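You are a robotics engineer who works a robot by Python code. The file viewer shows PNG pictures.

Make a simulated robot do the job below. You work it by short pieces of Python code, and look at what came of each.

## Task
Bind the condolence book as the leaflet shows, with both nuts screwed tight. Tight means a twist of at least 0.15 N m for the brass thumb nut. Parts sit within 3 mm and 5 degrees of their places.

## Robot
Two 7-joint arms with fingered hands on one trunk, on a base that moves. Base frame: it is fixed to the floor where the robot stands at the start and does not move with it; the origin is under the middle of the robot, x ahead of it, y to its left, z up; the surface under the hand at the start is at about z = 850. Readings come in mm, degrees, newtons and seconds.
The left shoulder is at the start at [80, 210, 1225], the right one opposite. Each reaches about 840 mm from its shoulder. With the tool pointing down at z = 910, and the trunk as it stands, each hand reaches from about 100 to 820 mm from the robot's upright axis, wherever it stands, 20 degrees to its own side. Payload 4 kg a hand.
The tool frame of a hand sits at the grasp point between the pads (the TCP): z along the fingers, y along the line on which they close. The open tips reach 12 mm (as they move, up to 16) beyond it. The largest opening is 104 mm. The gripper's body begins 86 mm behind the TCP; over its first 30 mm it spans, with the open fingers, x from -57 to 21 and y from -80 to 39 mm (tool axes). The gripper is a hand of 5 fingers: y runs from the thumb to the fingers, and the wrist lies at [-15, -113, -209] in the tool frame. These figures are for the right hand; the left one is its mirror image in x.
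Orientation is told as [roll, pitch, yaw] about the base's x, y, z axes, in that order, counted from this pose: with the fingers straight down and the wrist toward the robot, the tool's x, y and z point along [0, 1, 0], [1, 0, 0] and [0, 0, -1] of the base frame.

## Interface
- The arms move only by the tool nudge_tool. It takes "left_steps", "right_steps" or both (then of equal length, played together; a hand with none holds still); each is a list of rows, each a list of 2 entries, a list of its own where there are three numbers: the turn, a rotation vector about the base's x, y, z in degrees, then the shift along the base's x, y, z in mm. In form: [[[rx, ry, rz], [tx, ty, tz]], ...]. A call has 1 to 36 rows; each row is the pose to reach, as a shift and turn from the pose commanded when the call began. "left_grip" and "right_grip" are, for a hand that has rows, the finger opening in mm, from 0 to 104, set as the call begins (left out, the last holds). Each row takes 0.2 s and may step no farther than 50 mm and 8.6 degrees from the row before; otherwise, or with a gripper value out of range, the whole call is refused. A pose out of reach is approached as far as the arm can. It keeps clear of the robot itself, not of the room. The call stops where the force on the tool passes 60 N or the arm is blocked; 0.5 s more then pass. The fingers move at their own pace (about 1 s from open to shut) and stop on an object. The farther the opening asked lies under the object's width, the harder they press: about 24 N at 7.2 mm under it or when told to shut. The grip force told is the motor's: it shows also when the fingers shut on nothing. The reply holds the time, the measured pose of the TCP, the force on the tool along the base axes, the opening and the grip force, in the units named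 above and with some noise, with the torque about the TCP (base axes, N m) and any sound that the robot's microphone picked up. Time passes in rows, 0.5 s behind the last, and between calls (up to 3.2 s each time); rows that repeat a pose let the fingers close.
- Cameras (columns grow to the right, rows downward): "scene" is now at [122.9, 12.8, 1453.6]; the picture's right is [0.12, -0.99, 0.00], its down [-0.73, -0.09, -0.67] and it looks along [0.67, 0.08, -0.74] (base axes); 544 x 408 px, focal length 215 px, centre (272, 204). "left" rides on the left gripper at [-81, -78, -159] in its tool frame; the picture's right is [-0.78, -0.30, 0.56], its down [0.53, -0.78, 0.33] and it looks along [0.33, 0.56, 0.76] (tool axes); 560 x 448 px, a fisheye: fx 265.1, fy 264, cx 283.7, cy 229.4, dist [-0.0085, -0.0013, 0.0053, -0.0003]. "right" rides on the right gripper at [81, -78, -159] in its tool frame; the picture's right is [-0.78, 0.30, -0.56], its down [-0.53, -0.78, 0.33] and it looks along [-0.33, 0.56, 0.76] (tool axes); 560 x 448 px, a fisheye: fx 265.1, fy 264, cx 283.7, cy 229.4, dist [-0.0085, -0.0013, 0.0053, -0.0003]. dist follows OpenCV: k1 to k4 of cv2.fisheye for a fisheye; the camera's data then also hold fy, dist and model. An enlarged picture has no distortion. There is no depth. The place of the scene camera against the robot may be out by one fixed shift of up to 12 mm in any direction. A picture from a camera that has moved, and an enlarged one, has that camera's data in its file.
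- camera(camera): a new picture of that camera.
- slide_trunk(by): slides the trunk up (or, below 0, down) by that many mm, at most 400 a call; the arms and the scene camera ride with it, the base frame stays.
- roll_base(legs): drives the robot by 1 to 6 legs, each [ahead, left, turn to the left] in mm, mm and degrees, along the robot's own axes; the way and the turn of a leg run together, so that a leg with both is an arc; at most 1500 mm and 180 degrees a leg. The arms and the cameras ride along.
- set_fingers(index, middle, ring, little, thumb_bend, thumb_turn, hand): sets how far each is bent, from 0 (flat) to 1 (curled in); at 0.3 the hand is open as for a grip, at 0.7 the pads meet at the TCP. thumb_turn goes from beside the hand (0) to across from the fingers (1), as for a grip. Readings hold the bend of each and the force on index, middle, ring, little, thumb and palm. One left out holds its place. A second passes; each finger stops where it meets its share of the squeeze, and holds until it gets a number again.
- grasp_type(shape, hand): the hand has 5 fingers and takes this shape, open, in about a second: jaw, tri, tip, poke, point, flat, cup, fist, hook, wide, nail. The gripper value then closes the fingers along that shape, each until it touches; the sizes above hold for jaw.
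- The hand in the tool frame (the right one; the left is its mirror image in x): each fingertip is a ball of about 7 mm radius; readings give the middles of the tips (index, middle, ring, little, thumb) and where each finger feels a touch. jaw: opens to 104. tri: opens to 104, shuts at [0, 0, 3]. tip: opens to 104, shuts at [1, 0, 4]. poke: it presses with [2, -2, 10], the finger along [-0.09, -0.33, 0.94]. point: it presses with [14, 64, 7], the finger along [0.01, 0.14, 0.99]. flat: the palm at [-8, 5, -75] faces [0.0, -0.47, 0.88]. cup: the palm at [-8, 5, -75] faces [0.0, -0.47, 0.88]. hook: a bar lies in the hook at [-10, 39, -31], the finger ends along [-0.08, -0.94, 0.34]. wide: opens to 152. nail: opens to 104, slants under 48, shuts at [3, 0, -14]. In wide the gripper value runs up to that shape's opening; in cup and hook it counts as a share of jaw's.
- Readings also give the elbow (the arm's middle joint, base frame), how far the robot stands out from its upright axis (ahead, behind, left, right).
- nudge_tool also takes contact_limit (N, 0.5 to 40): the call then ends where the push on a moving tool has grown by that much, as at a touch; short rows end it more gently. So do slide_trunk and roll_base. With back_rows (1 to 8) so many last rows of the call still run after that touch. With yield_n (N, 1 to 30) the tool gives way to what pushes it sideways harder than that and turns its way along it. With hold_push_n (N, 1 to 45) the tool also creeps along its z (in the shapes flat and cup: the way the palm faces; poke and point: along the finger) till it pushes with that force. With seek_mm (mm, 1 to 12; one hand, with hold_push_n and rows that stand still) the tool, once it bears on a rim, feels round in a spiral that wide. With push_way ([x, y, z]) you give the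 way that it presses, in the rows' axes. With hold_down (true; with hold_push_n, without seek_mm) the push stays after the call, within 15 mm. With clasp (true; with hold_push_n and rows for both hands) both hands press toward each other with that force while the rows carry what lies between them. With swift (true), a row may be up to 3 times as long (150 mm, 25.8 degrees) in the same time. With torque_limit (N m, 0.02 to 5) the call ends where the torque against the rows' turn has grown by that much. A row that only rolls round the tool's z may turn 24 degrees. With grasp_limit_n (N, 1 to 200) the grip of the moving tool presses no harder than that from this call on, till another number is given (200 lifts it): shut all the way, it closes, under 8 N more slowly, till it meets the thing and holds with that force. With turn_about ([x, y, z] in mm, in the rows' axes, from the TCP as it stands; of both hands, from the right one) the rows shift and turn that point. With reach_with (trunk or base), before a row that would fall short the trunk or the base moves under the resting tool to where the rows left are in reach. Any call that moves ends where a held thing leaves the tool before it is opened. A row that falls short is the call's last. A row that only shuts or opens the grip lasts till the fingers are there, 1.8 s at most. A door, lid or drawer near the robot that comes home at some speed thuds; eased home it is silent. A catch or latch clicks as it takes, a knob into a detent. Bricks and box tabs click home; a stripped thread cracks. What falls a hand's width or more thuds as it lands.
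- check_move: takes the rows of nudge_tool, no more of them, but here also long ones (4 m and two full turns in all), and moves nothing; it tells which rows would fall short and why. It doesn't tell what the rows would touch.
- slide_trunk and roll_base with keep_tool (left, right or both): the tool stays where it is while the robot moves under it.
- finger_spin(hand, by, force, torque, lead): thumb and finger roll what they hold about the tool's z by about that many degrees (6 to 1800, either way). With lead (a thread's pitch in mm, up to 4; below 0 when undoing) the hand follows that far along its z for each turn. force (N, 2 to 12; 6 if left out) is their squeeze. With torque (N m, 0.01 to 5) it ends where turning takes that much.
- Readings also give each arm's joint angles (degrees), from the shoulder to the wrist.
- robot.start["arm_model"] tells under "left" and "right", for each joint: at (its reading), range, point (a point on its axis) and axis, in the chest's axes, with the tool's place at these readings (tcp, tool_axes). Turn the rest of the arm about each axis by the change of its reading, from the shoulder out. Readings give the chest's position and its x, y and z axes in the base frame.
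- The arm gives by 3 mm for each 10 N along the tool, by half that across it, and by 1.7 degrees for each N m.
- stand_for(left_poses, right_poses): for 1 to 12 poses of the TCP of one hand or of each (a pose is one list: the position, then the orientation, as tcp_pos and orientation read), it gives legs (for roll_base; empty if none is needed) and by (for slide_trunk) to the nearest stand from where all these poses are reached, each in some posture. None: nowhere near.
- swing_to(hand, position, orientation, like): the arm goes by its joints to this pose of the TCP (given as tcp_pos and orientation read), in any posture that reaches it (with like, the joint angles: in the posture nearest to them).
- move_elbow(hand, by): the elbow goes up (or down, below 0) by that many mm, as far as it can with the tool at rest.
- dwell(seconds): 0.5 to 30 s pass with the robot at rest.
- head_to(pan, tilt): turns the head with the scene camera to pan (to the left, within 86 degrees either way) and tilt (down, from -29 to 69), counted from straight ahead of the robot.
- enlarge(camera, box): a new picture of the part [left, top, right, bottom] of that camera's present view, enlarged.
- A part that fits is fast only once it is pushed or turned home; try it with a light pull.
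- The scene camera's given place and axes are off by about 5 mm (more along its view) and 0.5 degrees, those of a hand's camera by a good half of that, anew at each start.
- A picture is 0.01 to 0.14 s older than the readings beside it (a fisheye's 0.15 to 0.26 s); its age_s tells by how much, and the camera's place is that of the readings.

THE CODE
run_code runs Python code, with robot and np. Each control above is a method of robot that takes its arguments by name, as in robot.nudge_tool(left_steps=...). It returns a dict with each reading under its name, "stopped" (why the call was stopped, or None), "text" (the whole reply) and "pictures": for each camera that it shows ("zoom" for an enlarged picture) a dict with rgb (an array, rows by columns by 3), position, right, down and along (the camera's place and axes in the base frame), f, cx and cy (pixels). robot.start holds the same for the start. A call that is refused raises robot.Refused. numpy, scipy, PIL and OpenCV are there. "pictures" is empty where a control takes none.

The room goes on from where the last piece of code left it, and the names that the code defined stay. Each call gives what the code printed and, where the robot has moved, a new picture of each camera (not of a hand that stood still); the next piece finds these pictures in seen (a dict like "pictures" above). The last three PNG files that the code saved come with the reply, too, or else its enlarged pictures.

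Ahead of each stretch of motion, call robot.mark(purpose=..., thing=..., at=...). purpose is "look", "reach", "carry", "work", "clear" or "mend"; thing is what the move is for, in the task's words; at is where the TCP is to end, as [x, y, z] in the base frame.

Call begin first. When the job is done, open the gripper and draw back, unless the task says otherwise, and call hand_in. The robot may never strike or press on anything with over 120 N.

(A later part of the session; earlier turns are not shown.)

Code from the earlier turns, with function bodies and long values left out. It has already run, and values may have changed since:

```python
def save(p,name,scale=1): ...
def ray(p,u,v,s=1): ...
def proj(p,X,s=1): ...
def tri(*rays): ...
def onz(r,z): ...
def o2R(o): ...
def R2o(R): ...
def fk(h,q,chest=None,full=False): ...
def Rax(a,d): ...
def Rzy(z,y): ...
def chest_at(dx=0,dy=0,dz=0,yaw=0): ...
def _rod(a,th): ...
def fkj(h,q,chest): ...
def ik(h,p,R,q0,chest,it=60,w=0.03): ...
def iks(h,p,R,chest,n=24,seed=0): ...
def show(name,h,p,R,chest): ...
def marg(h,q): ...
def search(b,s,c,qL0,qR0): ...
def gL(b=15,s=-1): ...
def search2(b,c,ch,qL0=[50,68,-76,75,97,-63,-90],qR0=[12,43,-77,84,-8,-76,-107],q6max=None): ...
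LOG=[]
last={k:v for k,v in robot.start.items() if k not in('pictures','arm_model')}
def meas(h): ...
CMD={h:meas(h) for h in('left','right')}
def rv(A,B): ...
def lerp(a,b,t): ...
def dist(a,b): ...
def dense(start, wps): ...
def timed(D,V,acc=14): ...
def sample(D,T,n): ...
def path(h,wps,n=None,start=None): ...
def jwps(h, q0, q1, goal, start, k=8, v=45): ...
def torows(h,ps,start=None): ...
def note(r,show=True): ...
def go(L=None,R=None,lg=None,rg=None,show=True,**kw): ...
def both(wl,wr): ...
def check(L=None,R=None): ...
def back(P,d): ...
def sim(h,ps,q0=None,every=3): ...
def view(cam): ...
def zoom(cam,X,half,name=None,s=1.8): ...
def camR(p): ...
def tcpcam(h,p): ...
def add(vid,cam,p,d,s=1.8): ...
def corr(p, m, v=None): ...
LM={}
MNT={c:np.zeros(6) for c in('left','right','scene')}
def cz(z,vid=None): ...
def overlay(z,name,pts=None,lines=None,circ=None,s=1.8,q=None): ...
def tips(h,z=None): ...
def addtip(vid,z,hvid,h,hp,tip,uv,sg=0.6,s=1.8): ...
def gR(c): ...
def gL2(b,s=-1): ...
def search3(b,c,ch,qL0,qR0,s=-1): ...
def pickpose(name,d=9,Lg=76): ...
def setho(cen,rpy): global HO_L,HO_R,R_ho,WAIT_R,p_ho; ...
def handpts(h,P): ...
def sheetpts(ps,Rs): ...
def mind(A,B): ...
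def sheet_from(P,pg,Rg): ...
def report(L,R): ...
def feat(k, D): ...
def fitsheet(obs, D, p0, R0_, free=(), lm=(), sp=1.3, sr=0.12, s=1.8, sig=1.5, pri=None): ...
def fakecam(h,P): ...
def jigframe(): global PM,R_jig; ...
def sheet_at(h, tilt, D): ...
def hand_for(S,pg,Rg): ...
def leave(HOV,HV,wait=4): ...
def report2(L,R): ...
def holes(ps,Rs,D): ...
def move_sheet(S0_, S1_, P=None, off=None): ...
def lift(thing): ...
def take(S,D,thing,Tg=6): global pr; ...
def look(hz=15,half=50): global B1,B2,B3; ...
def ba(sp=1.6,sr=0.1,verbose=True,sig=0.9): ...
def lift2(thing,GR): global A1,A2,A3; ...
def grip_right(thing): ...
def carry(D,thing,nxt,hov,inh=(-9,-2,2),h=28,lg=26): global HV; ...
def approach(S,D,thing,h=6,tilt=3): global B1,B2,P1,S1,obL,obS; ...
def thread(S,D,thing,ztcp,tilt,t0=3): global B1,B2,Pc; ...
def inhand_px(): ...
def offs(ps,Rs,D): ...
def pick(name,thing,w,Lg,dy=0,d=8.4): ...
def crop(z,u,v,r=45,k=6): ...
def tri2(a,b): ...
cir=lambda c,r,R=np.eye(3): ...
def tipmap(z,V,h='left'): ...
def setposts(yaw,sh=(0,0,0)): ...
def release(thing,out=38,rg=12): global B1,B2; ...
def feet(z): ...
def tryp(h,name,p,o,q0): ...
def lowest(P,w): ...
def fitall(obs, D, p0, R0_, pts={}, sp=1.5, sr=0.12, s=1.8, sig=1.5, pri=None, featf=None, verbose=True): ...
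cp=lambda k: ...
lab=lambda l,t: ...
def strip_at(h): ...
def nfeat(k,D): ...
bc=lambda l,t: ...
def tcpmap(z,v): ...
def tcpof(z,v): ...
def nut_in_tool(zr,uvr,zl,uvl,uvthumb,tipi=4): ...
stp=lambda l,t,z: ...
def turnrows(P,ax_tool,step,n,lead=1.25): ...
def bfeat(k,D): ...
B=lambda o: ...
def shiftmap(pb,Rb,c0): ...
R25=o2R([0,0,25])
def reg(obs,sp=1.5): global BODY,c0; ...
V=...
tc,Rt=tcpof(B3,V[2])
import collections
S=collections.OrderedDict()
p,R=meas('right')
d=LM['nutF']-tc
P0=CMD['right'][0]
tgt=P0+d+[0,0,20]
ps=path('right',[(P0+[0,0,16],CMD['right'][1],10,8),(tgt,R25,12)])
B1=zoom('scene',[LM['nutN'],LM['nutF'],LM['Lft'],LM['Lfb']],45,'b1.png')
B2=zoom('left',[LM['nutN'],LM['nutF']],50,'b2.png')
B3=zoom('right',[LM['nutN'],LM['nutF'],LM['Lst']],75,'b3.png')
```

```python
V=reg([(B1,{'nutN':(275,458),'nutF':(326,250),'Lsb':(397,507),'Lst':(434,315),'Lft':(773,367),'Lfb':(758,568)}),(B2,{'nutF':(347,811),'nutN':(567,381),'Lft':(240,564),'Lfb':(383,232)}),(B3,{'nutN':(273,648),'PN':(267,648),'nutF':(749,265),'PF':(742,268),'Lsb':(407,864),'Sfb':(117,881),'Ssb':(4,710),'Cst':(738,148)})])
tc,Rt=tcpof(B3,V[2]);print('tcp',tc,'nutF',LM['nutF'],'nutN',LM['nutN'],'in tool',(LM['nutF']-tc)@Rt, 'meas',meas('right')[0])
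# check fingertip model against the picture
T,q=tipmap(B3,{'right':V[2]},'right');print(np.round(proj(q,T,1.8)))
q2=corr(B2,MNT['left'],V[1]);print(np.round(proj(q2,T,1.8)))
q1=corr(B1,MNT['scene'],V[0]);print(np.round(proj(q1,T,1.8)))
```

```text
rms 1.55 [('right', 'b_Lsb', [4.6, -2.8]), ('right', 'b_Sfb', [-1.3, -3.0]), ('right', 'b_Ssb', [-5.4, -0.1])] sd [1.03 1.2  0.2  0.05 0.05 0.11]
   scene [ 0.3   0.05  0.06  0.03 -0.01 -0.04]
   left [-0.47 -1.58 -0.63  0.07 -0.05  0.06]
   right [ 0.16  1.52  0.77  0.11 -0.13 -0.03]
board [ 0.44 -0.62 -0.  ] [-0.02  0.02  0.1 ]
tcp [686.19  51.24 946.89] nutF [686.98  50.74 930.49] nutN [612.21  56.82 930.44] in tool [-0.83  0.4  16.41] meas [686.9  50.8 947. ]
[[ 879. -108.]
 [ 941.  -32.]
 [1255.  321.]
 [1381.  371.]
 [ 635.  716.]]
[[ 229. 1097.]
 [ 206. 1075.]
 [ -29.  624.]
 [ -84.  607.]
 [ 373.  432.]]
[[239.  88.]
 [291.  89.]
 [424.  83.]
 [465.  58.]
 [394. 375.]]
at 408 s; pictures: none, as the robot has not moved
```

```python
e=(LM['nutF']-tc)@Rt-np.array([-0.5,0.2,-0.9])
d=Rt@e;print(d)
P0=CMD['right'];tg=P0[0]+d
robot.mark(purpose='reach',thing='far thumb nut',at=[float(round(x)) for x in meas('right')[0]+d])
ps=[(P0[0]+d*f,R25) for f in(.08,.2,.38,.6,.82,.95,1)]
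go(R=ps,rg=33);print(last['right_fingertips'])
B3=zoom('right',[LM['nutN'],LM['nutF'],LM['Lst']],80,'b3.png')
B2=zoom('left',[LM['nutF']],35,'b2.png')
for z in(B2,B3):
    print(z['cam'],z['rgb'].shape,{k:np.round(proj(cz(z),[LM[k]],1.8)[0]).tolist() for k in ['nutN','nutF','PN','PF','Lsb','Lst','Lft','Lfb','Ssb','Sfb','Cst']})
```

```text
[  0.4   -0.13 -17.31]
left [758.8 286.6 997.9] err [-1.87  2.7   0.32] [-0.1   0.01 -0.2 ] F [0.1, -0.1, -0.3] M [0.0, 0.02, -0.01] w 27.6 0.0 ff [0.0, 0.0, 0.1, 0.0, 0.1, 0.0] q [  38.   70.  -46.   48.   85.  -87. -104.]
right [687.5  49.1 929.9] err [-2.1  -1.84  0.51] [ 0.4  -0.15 -0.3 ] F [0.6, 0.1, -0.7] M [0.01, 0.01, 0.01] w 31.7 0.0 ff [0.0, 0.1, 0.0, 0.1, 0.1, 0.0] q [  4.  53. -55.  77.  26. -74.  27.]
t 409.8 [118.8, 2.1, 1223.7] {"right joints allow a turn about the tool's z of": [110.0, -100.0]}
[[8.0, 23.4, 3.7], [-9.3, 22.7, 3.5], [-25.2, -6.8, -55.5], [-36.1, -8.0, -61.1], [-0.7, -24.0, 3.0]]
left (560, 560, 3) {'nutN': [842.0, -146.0], 'nutF': [474.0, 571.0], 'PN': [859.0, -134.0], 'PF': [490.0, 578.0], 'Lsb': [830.0, -126.0], 'Lst': [519.0, 475.0], 'Lft': [295.0, 162.0], 'Lfb': [536.0, -391.0], 'Ssb': [1115.0, -289.0], 'Sfb': [1015.0, -349.0], 'Cst': [545.0, 844.0]}
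right (560, 560, 3) {'nutN': [263.0, 637.0], 'nutF': [740.0, 247.0], 'PN': [257.0, 636.0], 'PF': [731.0, 250.0], 'Lsb': [402.0, 854.0], 'Lst': [780.0, 475.0], 'Lft': [1131.0, 1032.0], 'Lfb': [856.0, 1574.0], 'Ssb': [-24.0, 699.0], 'Sfb': [99.0, 875.0], 'Cst': [720.0, 131.0]}
at 410 s; pictures: scene, right, b3.png, b2.png
```

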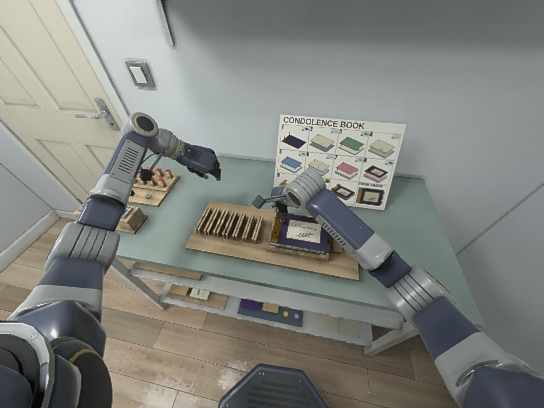

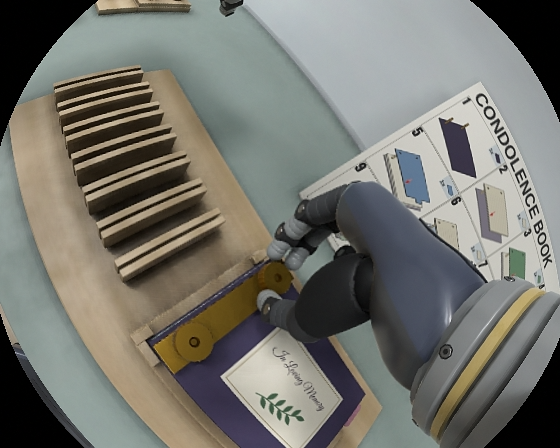

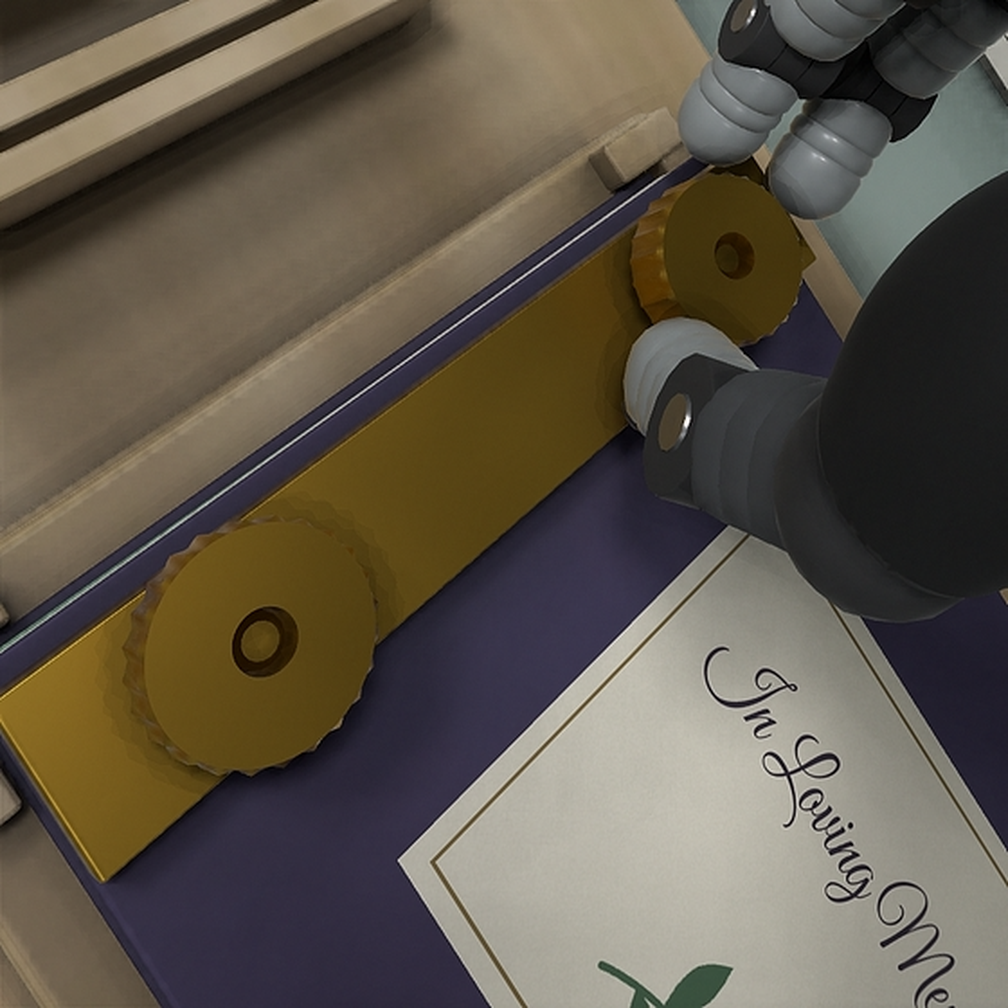

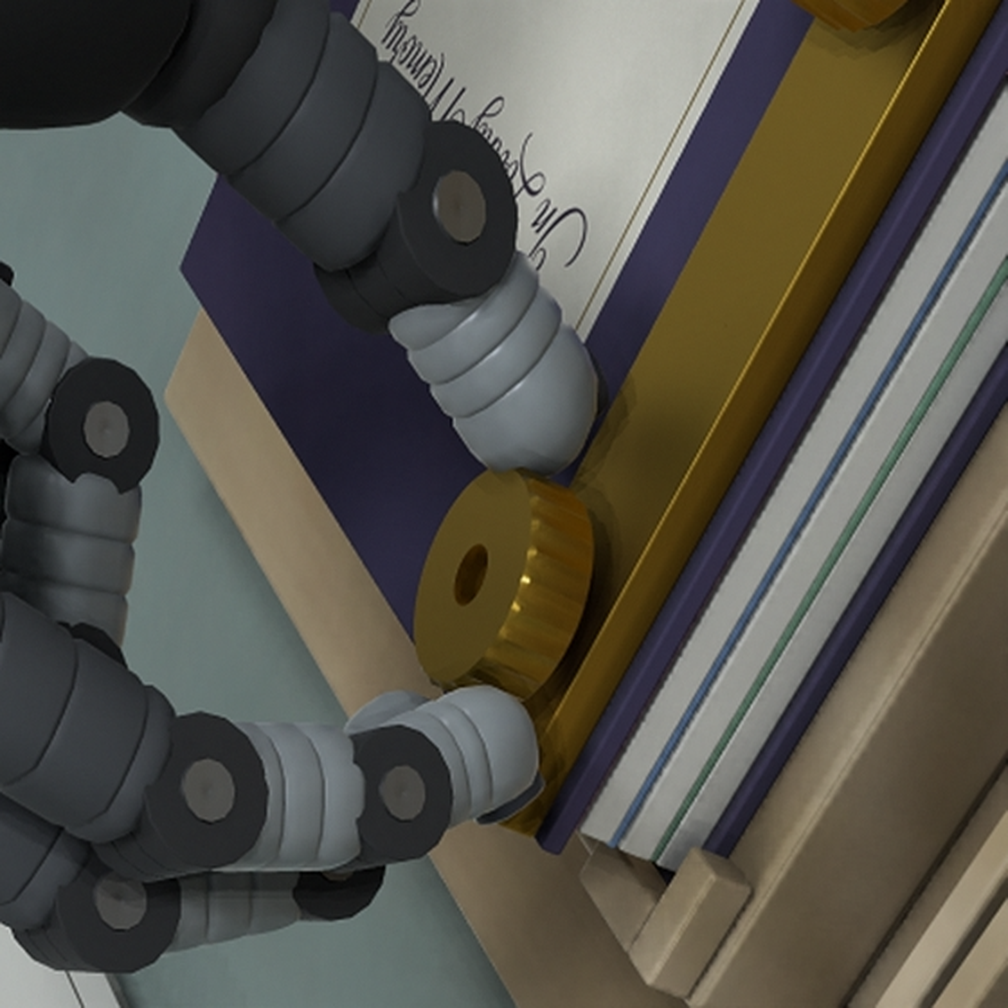

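```python
V=reg([(B2,{'nutF':(471,574),'Cft':(180,268)}),(B3,{'nutN':(266,641),'PN':(260,641),'nutF':(735,255),'PF':(728,258),'Lsb':(397,859),'Sfb':(103,882)})])
tc,Rt=tcpof(B3,V[1]);print('tcp',tc,'nutF',LM['nutF'],'in tool',(LM['nutF']-tc)@Rt, 'meas',meas('right')[0])
T,q=tipmap(B3,{'right':V[1]},'right');print(np.round(proj(q,T,1.8)))
q2=corr(B2,MNT['left'],V[0]);print(np.round(proj(q2,T,1.8)))
print(np.round((T-LM['nutF'])@Rt,1))
```

```text
rms 1.71 [('right', 'b_Lsb', [5.1, -0.7]), ('right', 'b_Sfb', [-0.9, -2.8])] sd [1.18 1.37 0.2  0.05 0.05 0.13]
   left [ 0.2  -0.82  0.2   0.13  0.   -0.02]
   right [-0.2   0.82  1.53 -0.01 -0.2   0.03]
board [ 0.45 -0.13 -0.03] [-0.01  0.02  0.02]
tcp [687.62  50.5  930.06] nutF [687.43  50.62 930.49] in tool [ 0.19 -0.12 -0.43] meas [687.5  49.1 929.9]
[[ 730.   97.]
 [ 817.  158.]
 [1163.  324.]
 [1267.  372.]
 [ 672.  422.]]
[[ 477.  798.]
 [ 404.  790.]
 [ -28.  337.]
 [-107.  317.]
 [ 548.  365.]]
[[  7.8  23.6   4.1]
 [ -9.5  22.9   3.9]
 [-25.3  -6.8 -55.1]
 [-36.2  -8.  -60.7]
 [ -0.9 -23.8   3.5]]
at 410 s; pictures: none, as the robot has not moved
```

```python
P0=CMD['right'];tg=(P0[0]+Rt@[0.5,0,0.2],R25)
robot.mark(purpose='work',thing='far thumb nut',at=[float(round(x)) for x in meas('right')[0]])
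go(R=[tg]*4,rg=0,grasp_limit_n=20);print(last['right_fingertips'],last['right_touch'],last.get('right_mean force'))
Z0=zoom('right',[LM['nutF']],28,'b3.png')
Z0L=zoom('left',[LM['nutF']],28,'b2.png')
```

```text
left [758.8 286.7 997.9] err [-1.87  2.8   0.32] [-0.1   0.01 -0.3 ] F [0.4, 0.3, -0.6] M [0.0, 0.01, 0.0] w 27.6 0.1 ff [0.0, 0.1, 0.1, 0.1, 0.0, 0.1] q [  38.   70.  -46.   48.   85.  -87. -104.]
right [687.9  50.5 929.5] err [-1.5 -0.9  0.3] [ 0.53 -0.19 -0.3 ] F [-0.5, 1.5, 0.1] M [0.03, -0.03, -0.04] w 15.2 20.2 ff [9.3, 10.7, 0.0, 0.0, 18.5, 0.1] q [  4.  53. -55.  77.  26. -74.  27.]
t 412.4 [118.9, 2.4, 1223.7] {'left_mean force': [-0.01, 0.09, 0.25], 'right_mean force': [-0.6, 0.84, 0.25], 'right_touch': [[7.3, 10.5, 3.9], [-7.3, 11.6, 3.8], None, None, [-0.4, -11.9, 2.8]], "right joints allow a turn about the tool's z of": [110.0, -100.0]}
[[10.1, 13.2, 4.4], [-8.6, 16.7, 3.2], [-25.3, -4.7, -65.6], [-36.8, -5.7, -69.8], [1.2, -15.8, 2.8]] [[7.3, 10.5, 3.9], [-7.3, 11.6, 3.8], None, None, [-0.4, -11.9, 2.8]] [-0.6, 0.84, 0.25]
at 412 s; pictures: scene, right, b3.png, b2.png
```

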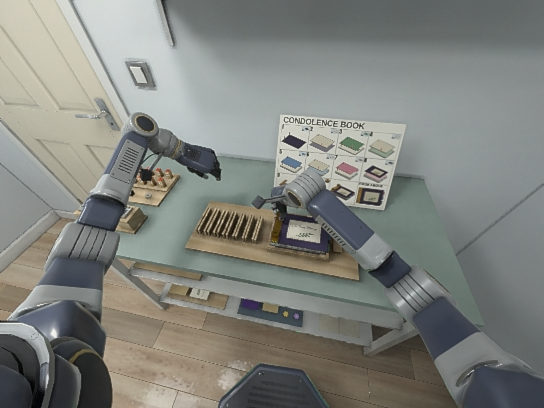

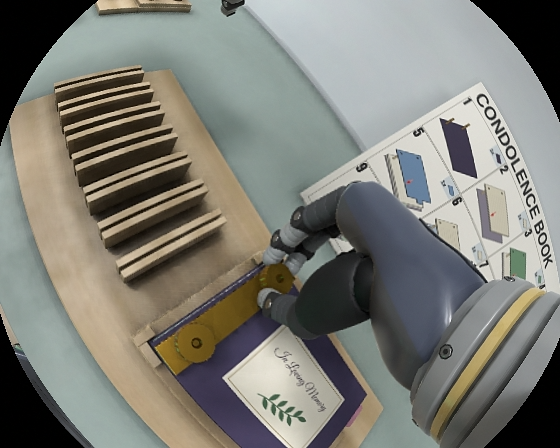

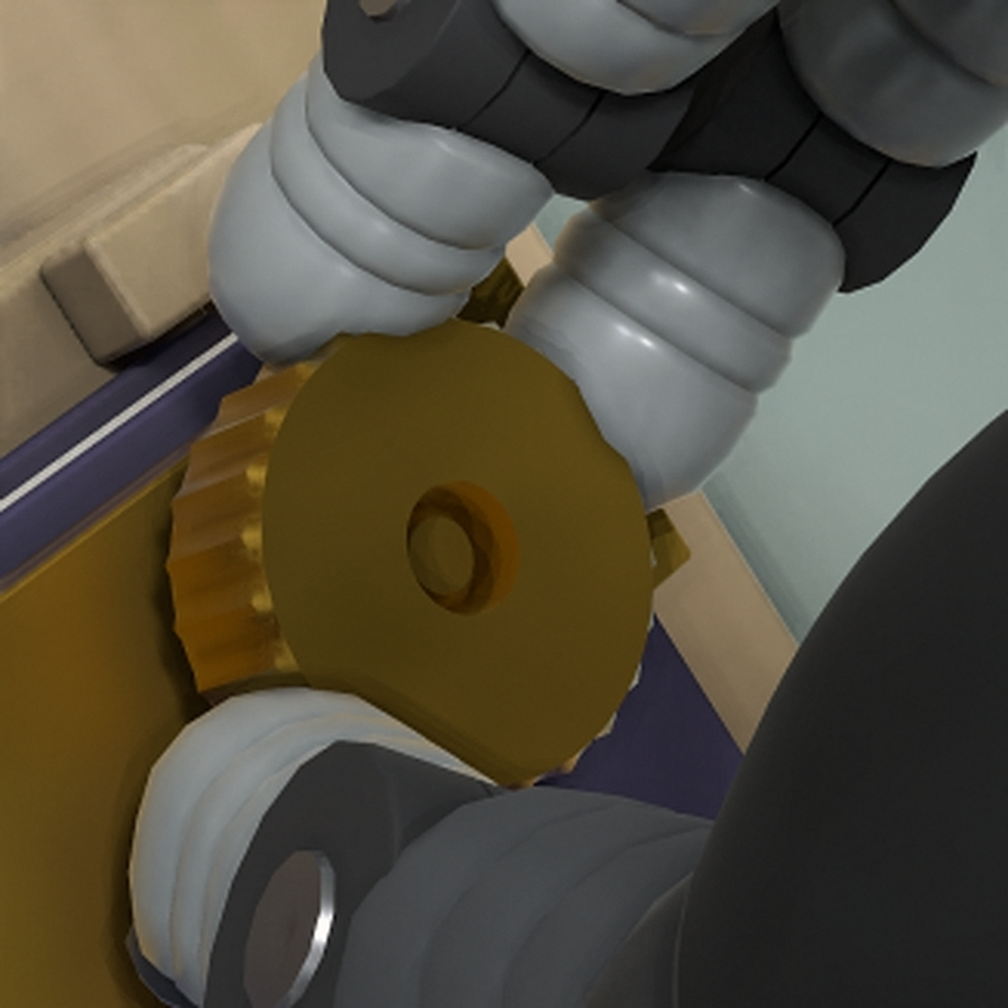

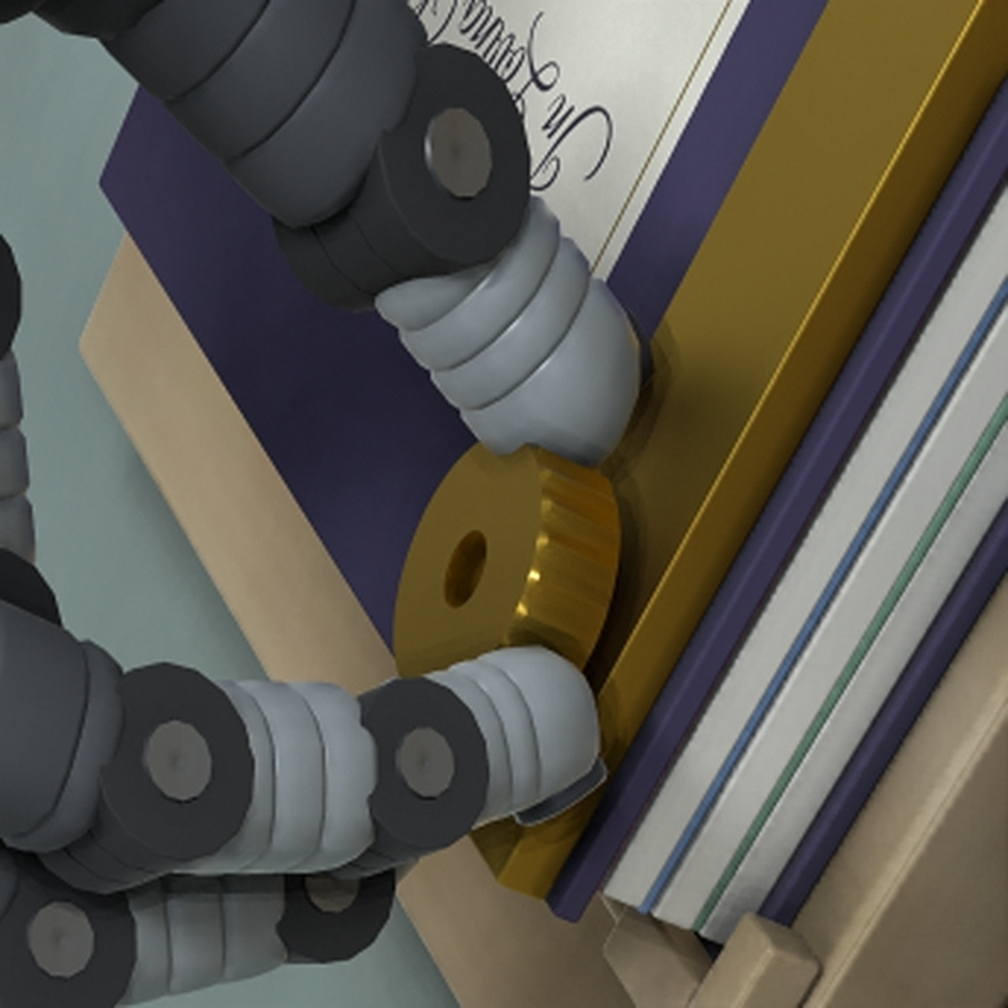

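```python
print([(r['time'],r['right_torque'],r.get('stopped')) for r in LOG[-25:] if r.get('stopped')])
rows=turnrows(CMD['right'],np.array([-0.3,0.3,0]),2.5,22,lead=0.6)
r=go(R=rows,torque_limit=0.24);print(r['text']);print(last['right_fingertips'],last['right_touch'])
Z1=zoom('right',[LM['nutF']],28,'b3.png')
Z1L=zoom('left',[LM['nutF']],28,'b2.png')
```

```text
[(238.1, [0.05, -0.01, 0.01], "stopped in row 5 (right hand): the force on the tool changed by as much as was asked; the commanded pose now lies on the row's line, as far along as the tool got"), (294.6, [-0.02, -0.02, -0.01], 'the twist at the wrist rose to the torque asked for'), (299.6, [0.05, -0.01, 0.14], 'stopped in row 10 (right hand): the torque grew by the amount asked; the commanded pose is now the measured one'), (300.4, [-0.02, -0.03, -0.03], 'stopped in row 2 (right hand): the held thing left the tool; the commanded pose is now the measured one'), (301.6, [0.01, 0.01, -0.04], 'stopped in row 4 (right hand): the held thing left the tool; the commanded pose is now the measured one'), (316.7, [0.02, -0.01, -0.03], "stopped in row 10 (right hand): the force on the tool changed by as much as was asked; the commanded pose now lies on the row's line, as far along as the tool got"), (366.3, [0.0, -0.02, 0.04], 'the twist at the wrist rose to the torque asked for'), (405.6, [-0.02, 0.06, 0.0], 'the twist at the wrist rose to the torque asked for')]
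STOPPED stopped in row 12 (right hand): the torque grew by the amount asked; the commanded pose is now the measured one
left [759.  284.4 998.5] err [-1.67  0.5   0.92] [-0.01 -0.1  -0.3 ] F [0.7, 0.6, -1.1] M [0.01, 0.03, -0.01] w 27.6 0.1 ff [0.0, 0.0, 0.0, 0.1, 0.0, 0.1] q [  38.   70.  -46.   48.   85.  -87. -103.]
right [690.7  50.1 929. ] err [ 1.02 -1.56 -0.1 ] [ 0.12 -0.67 27.3 ] F [5.5, 3.1, 0.5] M [0.02, 0.01, 0.01] w 10.1 20.5 ff [0.1, 4.2, 0.0, 0.1, 13.9, 0.0] q [ -4.  54. -54.  74.  11. -87.  57.]
t 416.2 [120.5, 0.5, 1223.6] {'right_touch': [None, [-6.9, 1.9, 1.6], None, None, [8.0, 0.2, 1.5]], "right joints allow a turn about the tool's z of": [80.0, -120.0], 'stopped in row 12 (right hand)': 'the torque grew by the amount asked; the commanded pose is now the measured one'}
time: 416.2
left_tcp_pos: [759.0, 284.4, 998.5]
left_orientation: [25.1, 0.0, -94.6]
left_contact_force: [0.7, 0.6, -1.1]
left_torque: [0.01, 0.03, -0.01]
left_width: 27.6
left_grip_force: 0.1
left_shape: tip
left_bend: [0.59, 0.93, 0.95, 0.96, 0.59, 1.0]
left_finger forces: [0.0, 0.0, 0.0, 0.1, 0.0, 0.1]
left_fingertips: [[-0.4, 20.3, 4.0], [8.6, -3.9, -47.5], [24.9, -7.4, -55.5], [35.3, -7.7, -62.1], [0.1, -21.4, 3.6]]
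left_joint angles: [38.5, 69.7, -45.9, 48.5, 84.7, -87.4, -103.3]
left_elbow: [401.7, 394.4, 1107.9]
right_tcp_pos: [690.7, 50.1, 929.0]
right_orientation: [0.3, -0.6, -2.7]
right_contact_force: [5.5, 3.1, 0.5]
right_torque: [0.02, 0.01, 0.01]
right_width: 10.1
right_grip_force: 20.5
right_shape: tri
right_bend: [0.71, 0.71, 1.0, 1.0, 0.75, 0.96]
right_finger forces: [0.1, 4.2, 0.0, 0.1, 13.9, 0.0]
right_fingertips: [[6.9, 4.7, 2.3], [-8.5, 6.0, 1.4], [-25.3, -4.7, -65.6], [-36.8, -5.7, -69.8], [12.4, 2.1, -3.0]]
right_touch: [-, [-6.9, 1.9, 1.6], -, -, [8.0, 0.2, 1.5]]
right_joint angles: [-4.2, 54.1, -53.6, 73.5, 10.8, -86.6, 56.8]
right_elbow: [430.0, -208.0, 1038.9]
right joints allow a turn about the tool's z of: [80.0, -120.0]
trunk travel left (down, up): [-599.0, 241.0]
robot x, y, heading: [116.9, -2.3, -0.1]
stands out: [677.0, 270.0, 466.0, 278.0]
chest position: [120.5, 0.5, 1223.6]
chest axes: [[1.0, -0.0001, -0.0046], [0.0001, 1.0, -0.0012], [0.0046, 0.0012, 1.0]]
head pan, tilt: [6.9, 47.5]
stopped in row 12 (right hand): the torque grew by the amount asked; the commanded pose is now the measured one
[[6.9, 4.7, 2.3], [-8.5, 6.0, 1.4], [-25.3, -4.7, -65.6], [-36.8, -5.7, -69.8], [12.4, 2.1, -3.0]] [None, [-6.9, 1.9, 1.6], None, None, [8.0, 0.2, 1.5]]
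at 416 s; pictures: scene, right, b3.png, b2.png
```

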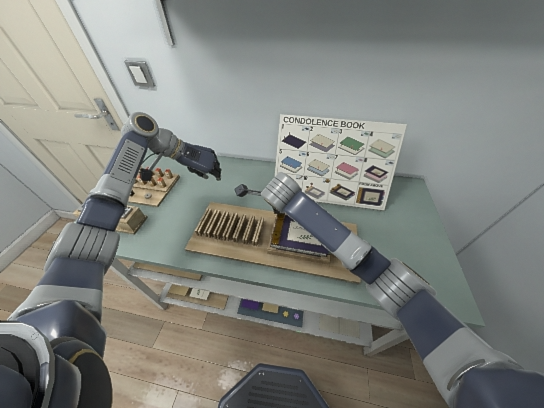

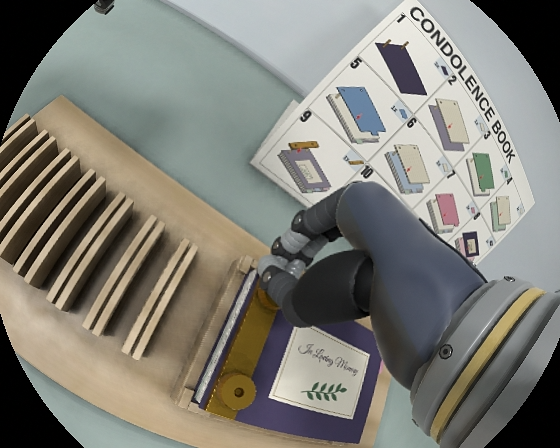

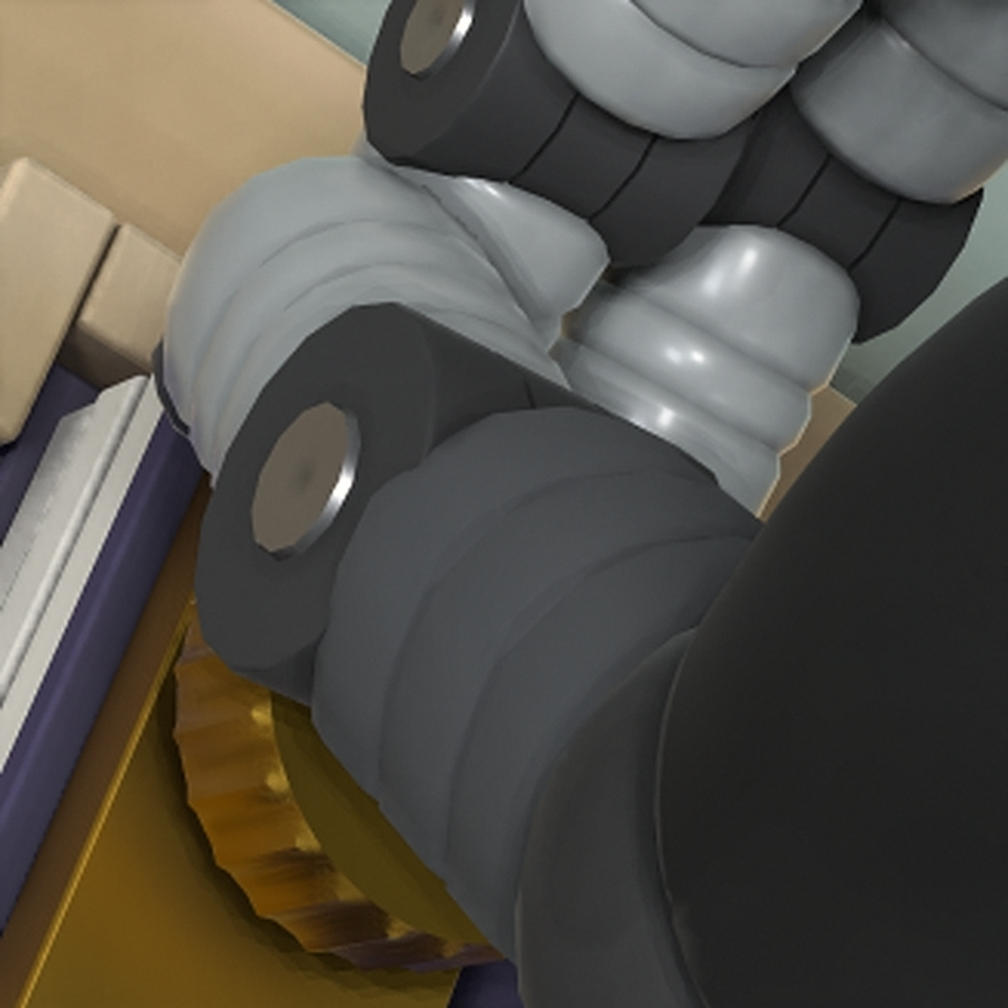

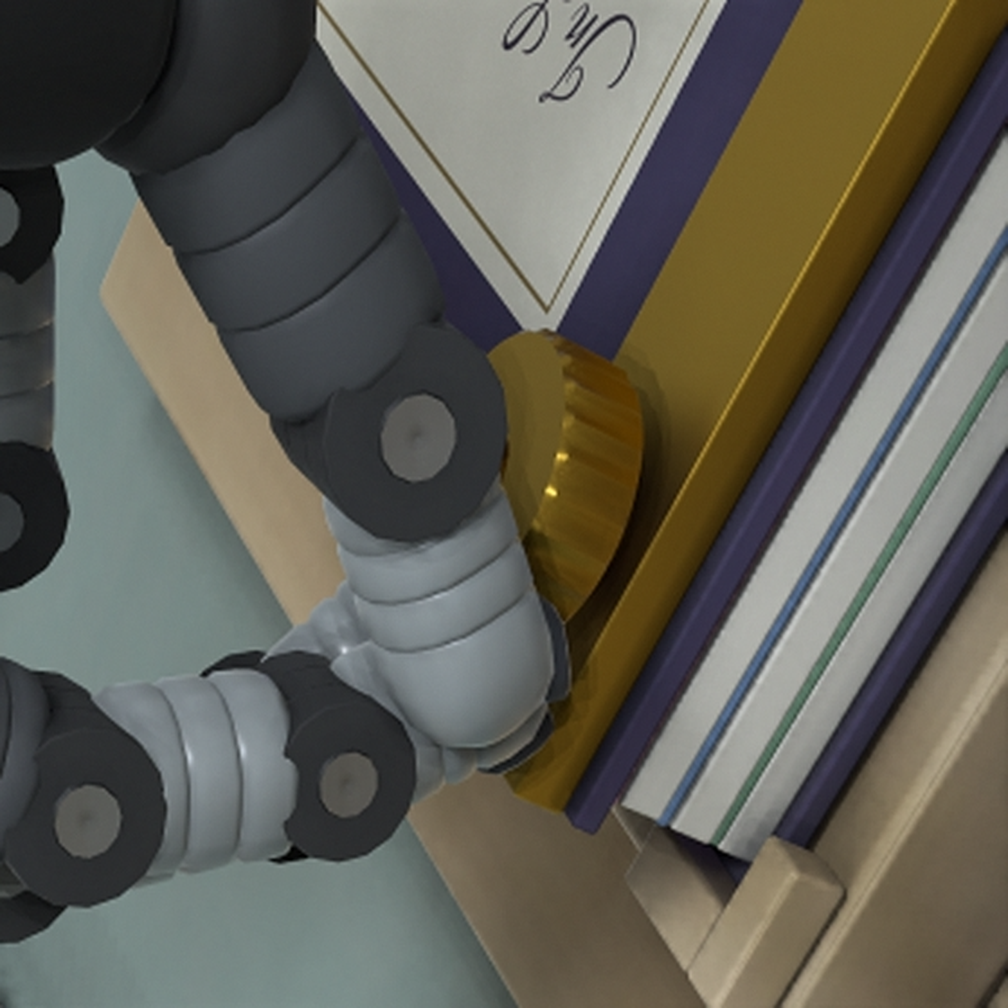

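```python
for r in LOG:
    if 'time' in r and r['time']>=290 and 'right_torque' in r:
        print(r['time'],r['right_tcp_pos'],r['right_orientation'],'F',r['right_contact_force'],'M',r['right_torque'],'w',r['right_width'],r['right_grip_force'],'ff',r['right_finger forces'],'tips',r['right_fingertips'][0],r['right_fingertips'][4],'touch',r.get('right_touch'),(r.get('stopped') or '')[:60])
B1=zoom('scene',[LM['nutN'],LM['nutF'],LM['Lft'],LM['Lfb']],45,'b1.png')
B2=zoom('left',[LM['nutN'],LM['nutF']],50,'b2.png')
B3=zoom('right',[LM['nutN'],LM['nutF'],LM['Lst']],85,'b3.png')
for z in(B1,B2,B3):
    print(z['cam'],z['rgb'].shape,{k:np.round(proj(cz(z),[LM[k]],1.8)[0]).tolist() for k in ['nutN','nutF','PN','PF','Lsb','Lst','Lft','Lfb','Ssb','Sfb','Cst']})
```

```text
294.6 [611.5, 72.0, 930.8] [0.2, -0.2, 19.9] F [-0.1, 0.1, 0.3] M [-0.02, -0.02, -0.01] w 27.8 0.1 ff [0.0, 0.1, 0.0, 0.0, 0.0, 0.0] tips [-0.2, 19.9, 3.9] [-1.6, -23.2, 2.8] touch None the twist at the wrist rose to the torque asked for
295.9 [611.4, 71.8, 930.4] [0.3, -0.2, 19.9] F [-0.4, 1.3, -0.1] M [0.03, -0.01, 0.01] w 17.0 23.9 ff [22.2, 0.0, 0.0, 0.0, 22.3, 0.0] tips [0.6, 15.1, 3.4] [0.9, -18.2, 3.2] touch [[1.1, 11.1, 3.5], None, None, None, [0.0, -13.2, 2.0]] 
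299.6 [611.9, 73.5, 929.2] [0.5, -0.2, -3.3] F [-0.2, 2.4, 0.2] M [0.05, -0.01, 0.14] w 15.9 21.1 ff [20.7, 0.1, 0.1, 0.0, 19.5, 0.1] tips [2.1, 14.5, 4.6] [-0.5, -17.0, 2.8] touch [[-0.4, 10.9, 4.0], None, None, None, [-0.6, -11.5, 3.3]] stopped in row 10 (right hand): the torque grew by the amoun
300.4 [613.0, 73.8, 931.1] [0.7, -0.6, -4.1] F [2.6, 4.0, 1.1] M [-0.02, -0.03, -0.03] w 9.6 18.5 ff [0.1, 0.0, 0.0, 0.0, 0.0, 0.0] tips [2.3, 5.6, 1.4] [8.6, 1.1, -2.6] touch None stopped in row 2 (right hand): the held thing left the tool;
301.6 [611.9, 74.6, 950.1] [0.5, -0.4, -3.9] F [0.3, 0.1, -0.3] M [0.01, 0.01, -0.04] w 9.9 0.1 ff [0.0, 0.0, 0.0, 0.0, 0.1, 0.0] tips [0.7, 11.5, 3.9] [-0.1, -13.1, 2.9] touch None stopped in row 4 (right hand): the held thing left the tool;
305.3 [605.6, -50.1, 945.5] [0.8, -0.4, 86.8] F [0.6, 0.3, -0.4] M [-0.02, -0.02, -0.06] w 34.9 0.0 ff [0.1, 0.1, 0.0, 0.1, 0.0, 0.0] tips [0.6, 24.6, 4.0] [-0.3, -26.1, 2.7] touch None 
307.2 [721.8, -50.0, 944.9] [0.6, -0.3, 87.2] F [0.1, -0.4, 0.9] M [0.0, -0.03, -0.02] w 34.9 0.1 ff [0.0, 0.1, 0.0, 0.1, 0.0, 0.0] tips [0.6, 24.6, 4.0] [-0.3, -26.1, 2.7] touch None 
309.1 [719.5, -48.2, 876.6] [0.3, 0.3, 87.2] F [0.3, 0.5, -0.3] M [0.03, -0.02, 0.02] w 34.9 0.1 ff [0.2, 0.0, 0.1, 0.0, 0.1, 0.0] tips [0.6, 24.6, 4.0] [-0.3, -26.1, 2.7] touch None 
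310.3 [718.9, -48.7, 875.8] [0.2, 0.3, 87.2] F [0.1, -0.3, -0.5] M [0.02, 0.0, -0.01] w 23.3 10.1 ff [7.4, 0.1, 0.0, 0.0, 7.5, 0.0] tips [-0.6, 16.6, 3.3] [0.0, -17.4, 2.1] touch [[0.5, 10.8, 2.7], None, None, None, [0.2, -12.9, 2.3]] 
314.1 [680.3, 60.2, 946.0] [0.4, -0.3, 25.2] F [0.1, -0.2, -0.8] M [-0.01, -0.03, -0.02] w 21.1 10.3 ff [8.3, 0.1, 0.1, 0.1, 8.2, 0.0] tips [-0.6, 16.6, 3.3] [-0.9, -18.2, 3.5] touch [[0.4, 11.1, 3.2], None, None, None, [-0.6, -13.4, 3.2]] 
316.7 [681.0, 60.5, 932.9] [0.4, -0.3, 25.4] F [-0.9, -0.2, -0.1] M [0.02, -0.01, -0.03] w 21.5 10.3 ff [7.6, 0.1, 0.0, 0.0, 8.6, 0.0] tips [0.6, 16.0, 3.9] [0.1, -18.3, 2.0] touch [[1.3, 11.8, 3.7], None, None, None, [-0.4, -13.3, 1.9]] stopped in row 10 (right hand): the force on the tool change
366.3 [681.5, 61.4, 929.4] [0.4, -0.3, 25.4] F [-0.1, -0.1, -0.9] M [0.0, -0.02, 0.04] w 30.4 0.0 ff [0.0, 0.0, 0.1, 0.0, 0.0, 0.0] tips [-0.2, 21.6, 4.3] [-0.2, -22.3, 2.6] touch None the twist at the wrist rose to the torque asked for
366.9 [684.0, 59.5, 930.3] [0.4, -0.3, 25.4] F [0.3, -1.2, -0.4] M [-0.03, 0.02, -0.02] w 29.3 0.0 ff [0.0, 0.0, 0.0, 0.0, 0.0, 0.0] tips [-0.6, 22.2, 4.4] [-0.2, -22.3, 2.6] touch None 
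405.6 [676.5, 68.3, 928.7] [1.5, 0.3, 22.9] F [-1.2, -0.3, 3.2] M [-0.02, 0.06, 0.0] w 33.5 0.1 ff [0.0, 0.0, 0.0, 0.1, 2.7, 0.0] tips [0.4, 22.2, 4.7] [0.7, -24.1, 3.0] touch [None, None, None, None, [3.6, -28.0, 11.4]] the twist at the wrist rose to the torque asked for
406.9 [687.1, 50.8, 947.2] [0.3, -0.3, 24.7] F [0.2, -0.4, -0.3] M [0.01, 0.01, 0.0] w 34.2 0.1 ff [0.1, 0.1, 0.1, 0.0, 0.0, 0.0] tips [0.4, 22.2, 4.7] [0.7, -24.1, 3.0] touch None 
407.9 [686.9, 50.8, 947.0] [0.3, -0.3, 24.7] F [-0.1, -0.4, 0.5] M [0.01, 0.0, 0.03] w 100.7 0.1 ff [0.1, 0.0, 0.0, 0.1, 0.1, 0.0] tips [7.2, 58.3, 2.7] [-0.1, -58.5, 1.7] touch None 
409.8 [687.5, 49.1, 929.9] [0.3, -0.3, 24.7] F [0.6, 0.1, -0.7] M [0.01, 0.01, 0.01] w 31.7 0.0 ff [0.0, 0.1, 0.0, 0.1, 0.1, 0.0] tips [8.0, 23.4, 3.7] [-0.7, -24.0, 3.0] touch None 
412.4 [687.9, 50.5, 929.5] [0.4, -0.4, 24.7] F [-0.5, 1.5, 0.1] M [0.03, -0.03, -0.04] w 15.2 20.2 ff [9.3, 10.7, 0.0, 0.0, 18.5, 0.1] tips [10.1, 13.2, 4.4] [1.2, -15.8, 2.8] touch [[7.3, 10.5, 3.9], [-7.3, 11.6, 3.8], None, None, [-0.4, -11.9, 2.8]] 
416.2 [690.7, 50.1, 929.0] [0.3, -0.6, -2.7] F [5.5, 3.1, 0.5] M [0.02, 0.01, 0.01] w 10.1 20.5 ff [0.1, 4.2, 0.0, 0.1, 13.9, 0.0] tips [6.9, 4.7, 2.3] [12.4, 2.1, -3.0] touch [None, [-6.9, 1.9, 1.6], None, None, [8.0, 0.2, 1.5]] stopped in row 12 (right hand): the torque grew by the amoun
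scene (408, 544, 3) {'nutN': [276.0, 457.0], 'nutF': [325.0, 249.0], 'PN': [276.0, 462.0], 'PF': [325.0, 254.0], 'Lsb': [397.0, 505.0], 'Lst': [436.0, 314.0], 'Lft': [774.0, 367.0], 'Lfb': [759.0, 568.0], 'Ssb': [222.0, 542.0], 'Sfb': [300.0, 554.0], 'Cst': [296.0, 229.0]}
left (560, 560, 3) {'nutN': [575.0, 379.0], 'nutF': [357.0, 807.0], 'PN': [586.0, 386.0], 'PF': [367.0, 811.0], 'Lsb': [569.0, 392.0], 'Lst': [384.0, 750.0], 'Lft': [251.0, 564.0], 'Lfb': [394.0, 235.0], 'Ssb': [737.0, 293.0], 'Sfb': [678.0, 258.0], 'Cst': [400.0, 969.0]}
right (560, 560, 3) {'nutN': [350.0, 717.0], 'nutF': [561.0, 165.0], 'PN': [342.0, 714.0], 'PF': [553.0, 168.0], 'Lsb': [504.0, 753.0], 'Lst': [649.0, 299.0], 'Lft': [1024.0, 532.0], 'Lfb': [975.0, 966.0], 'Ssb': [142.0, 880.0], 'Sfb': [303.0, 931.0], 'Cst': [486.0, 41.0]}
at 416 s; pictures: b1.png, b2.png, b3.png
```

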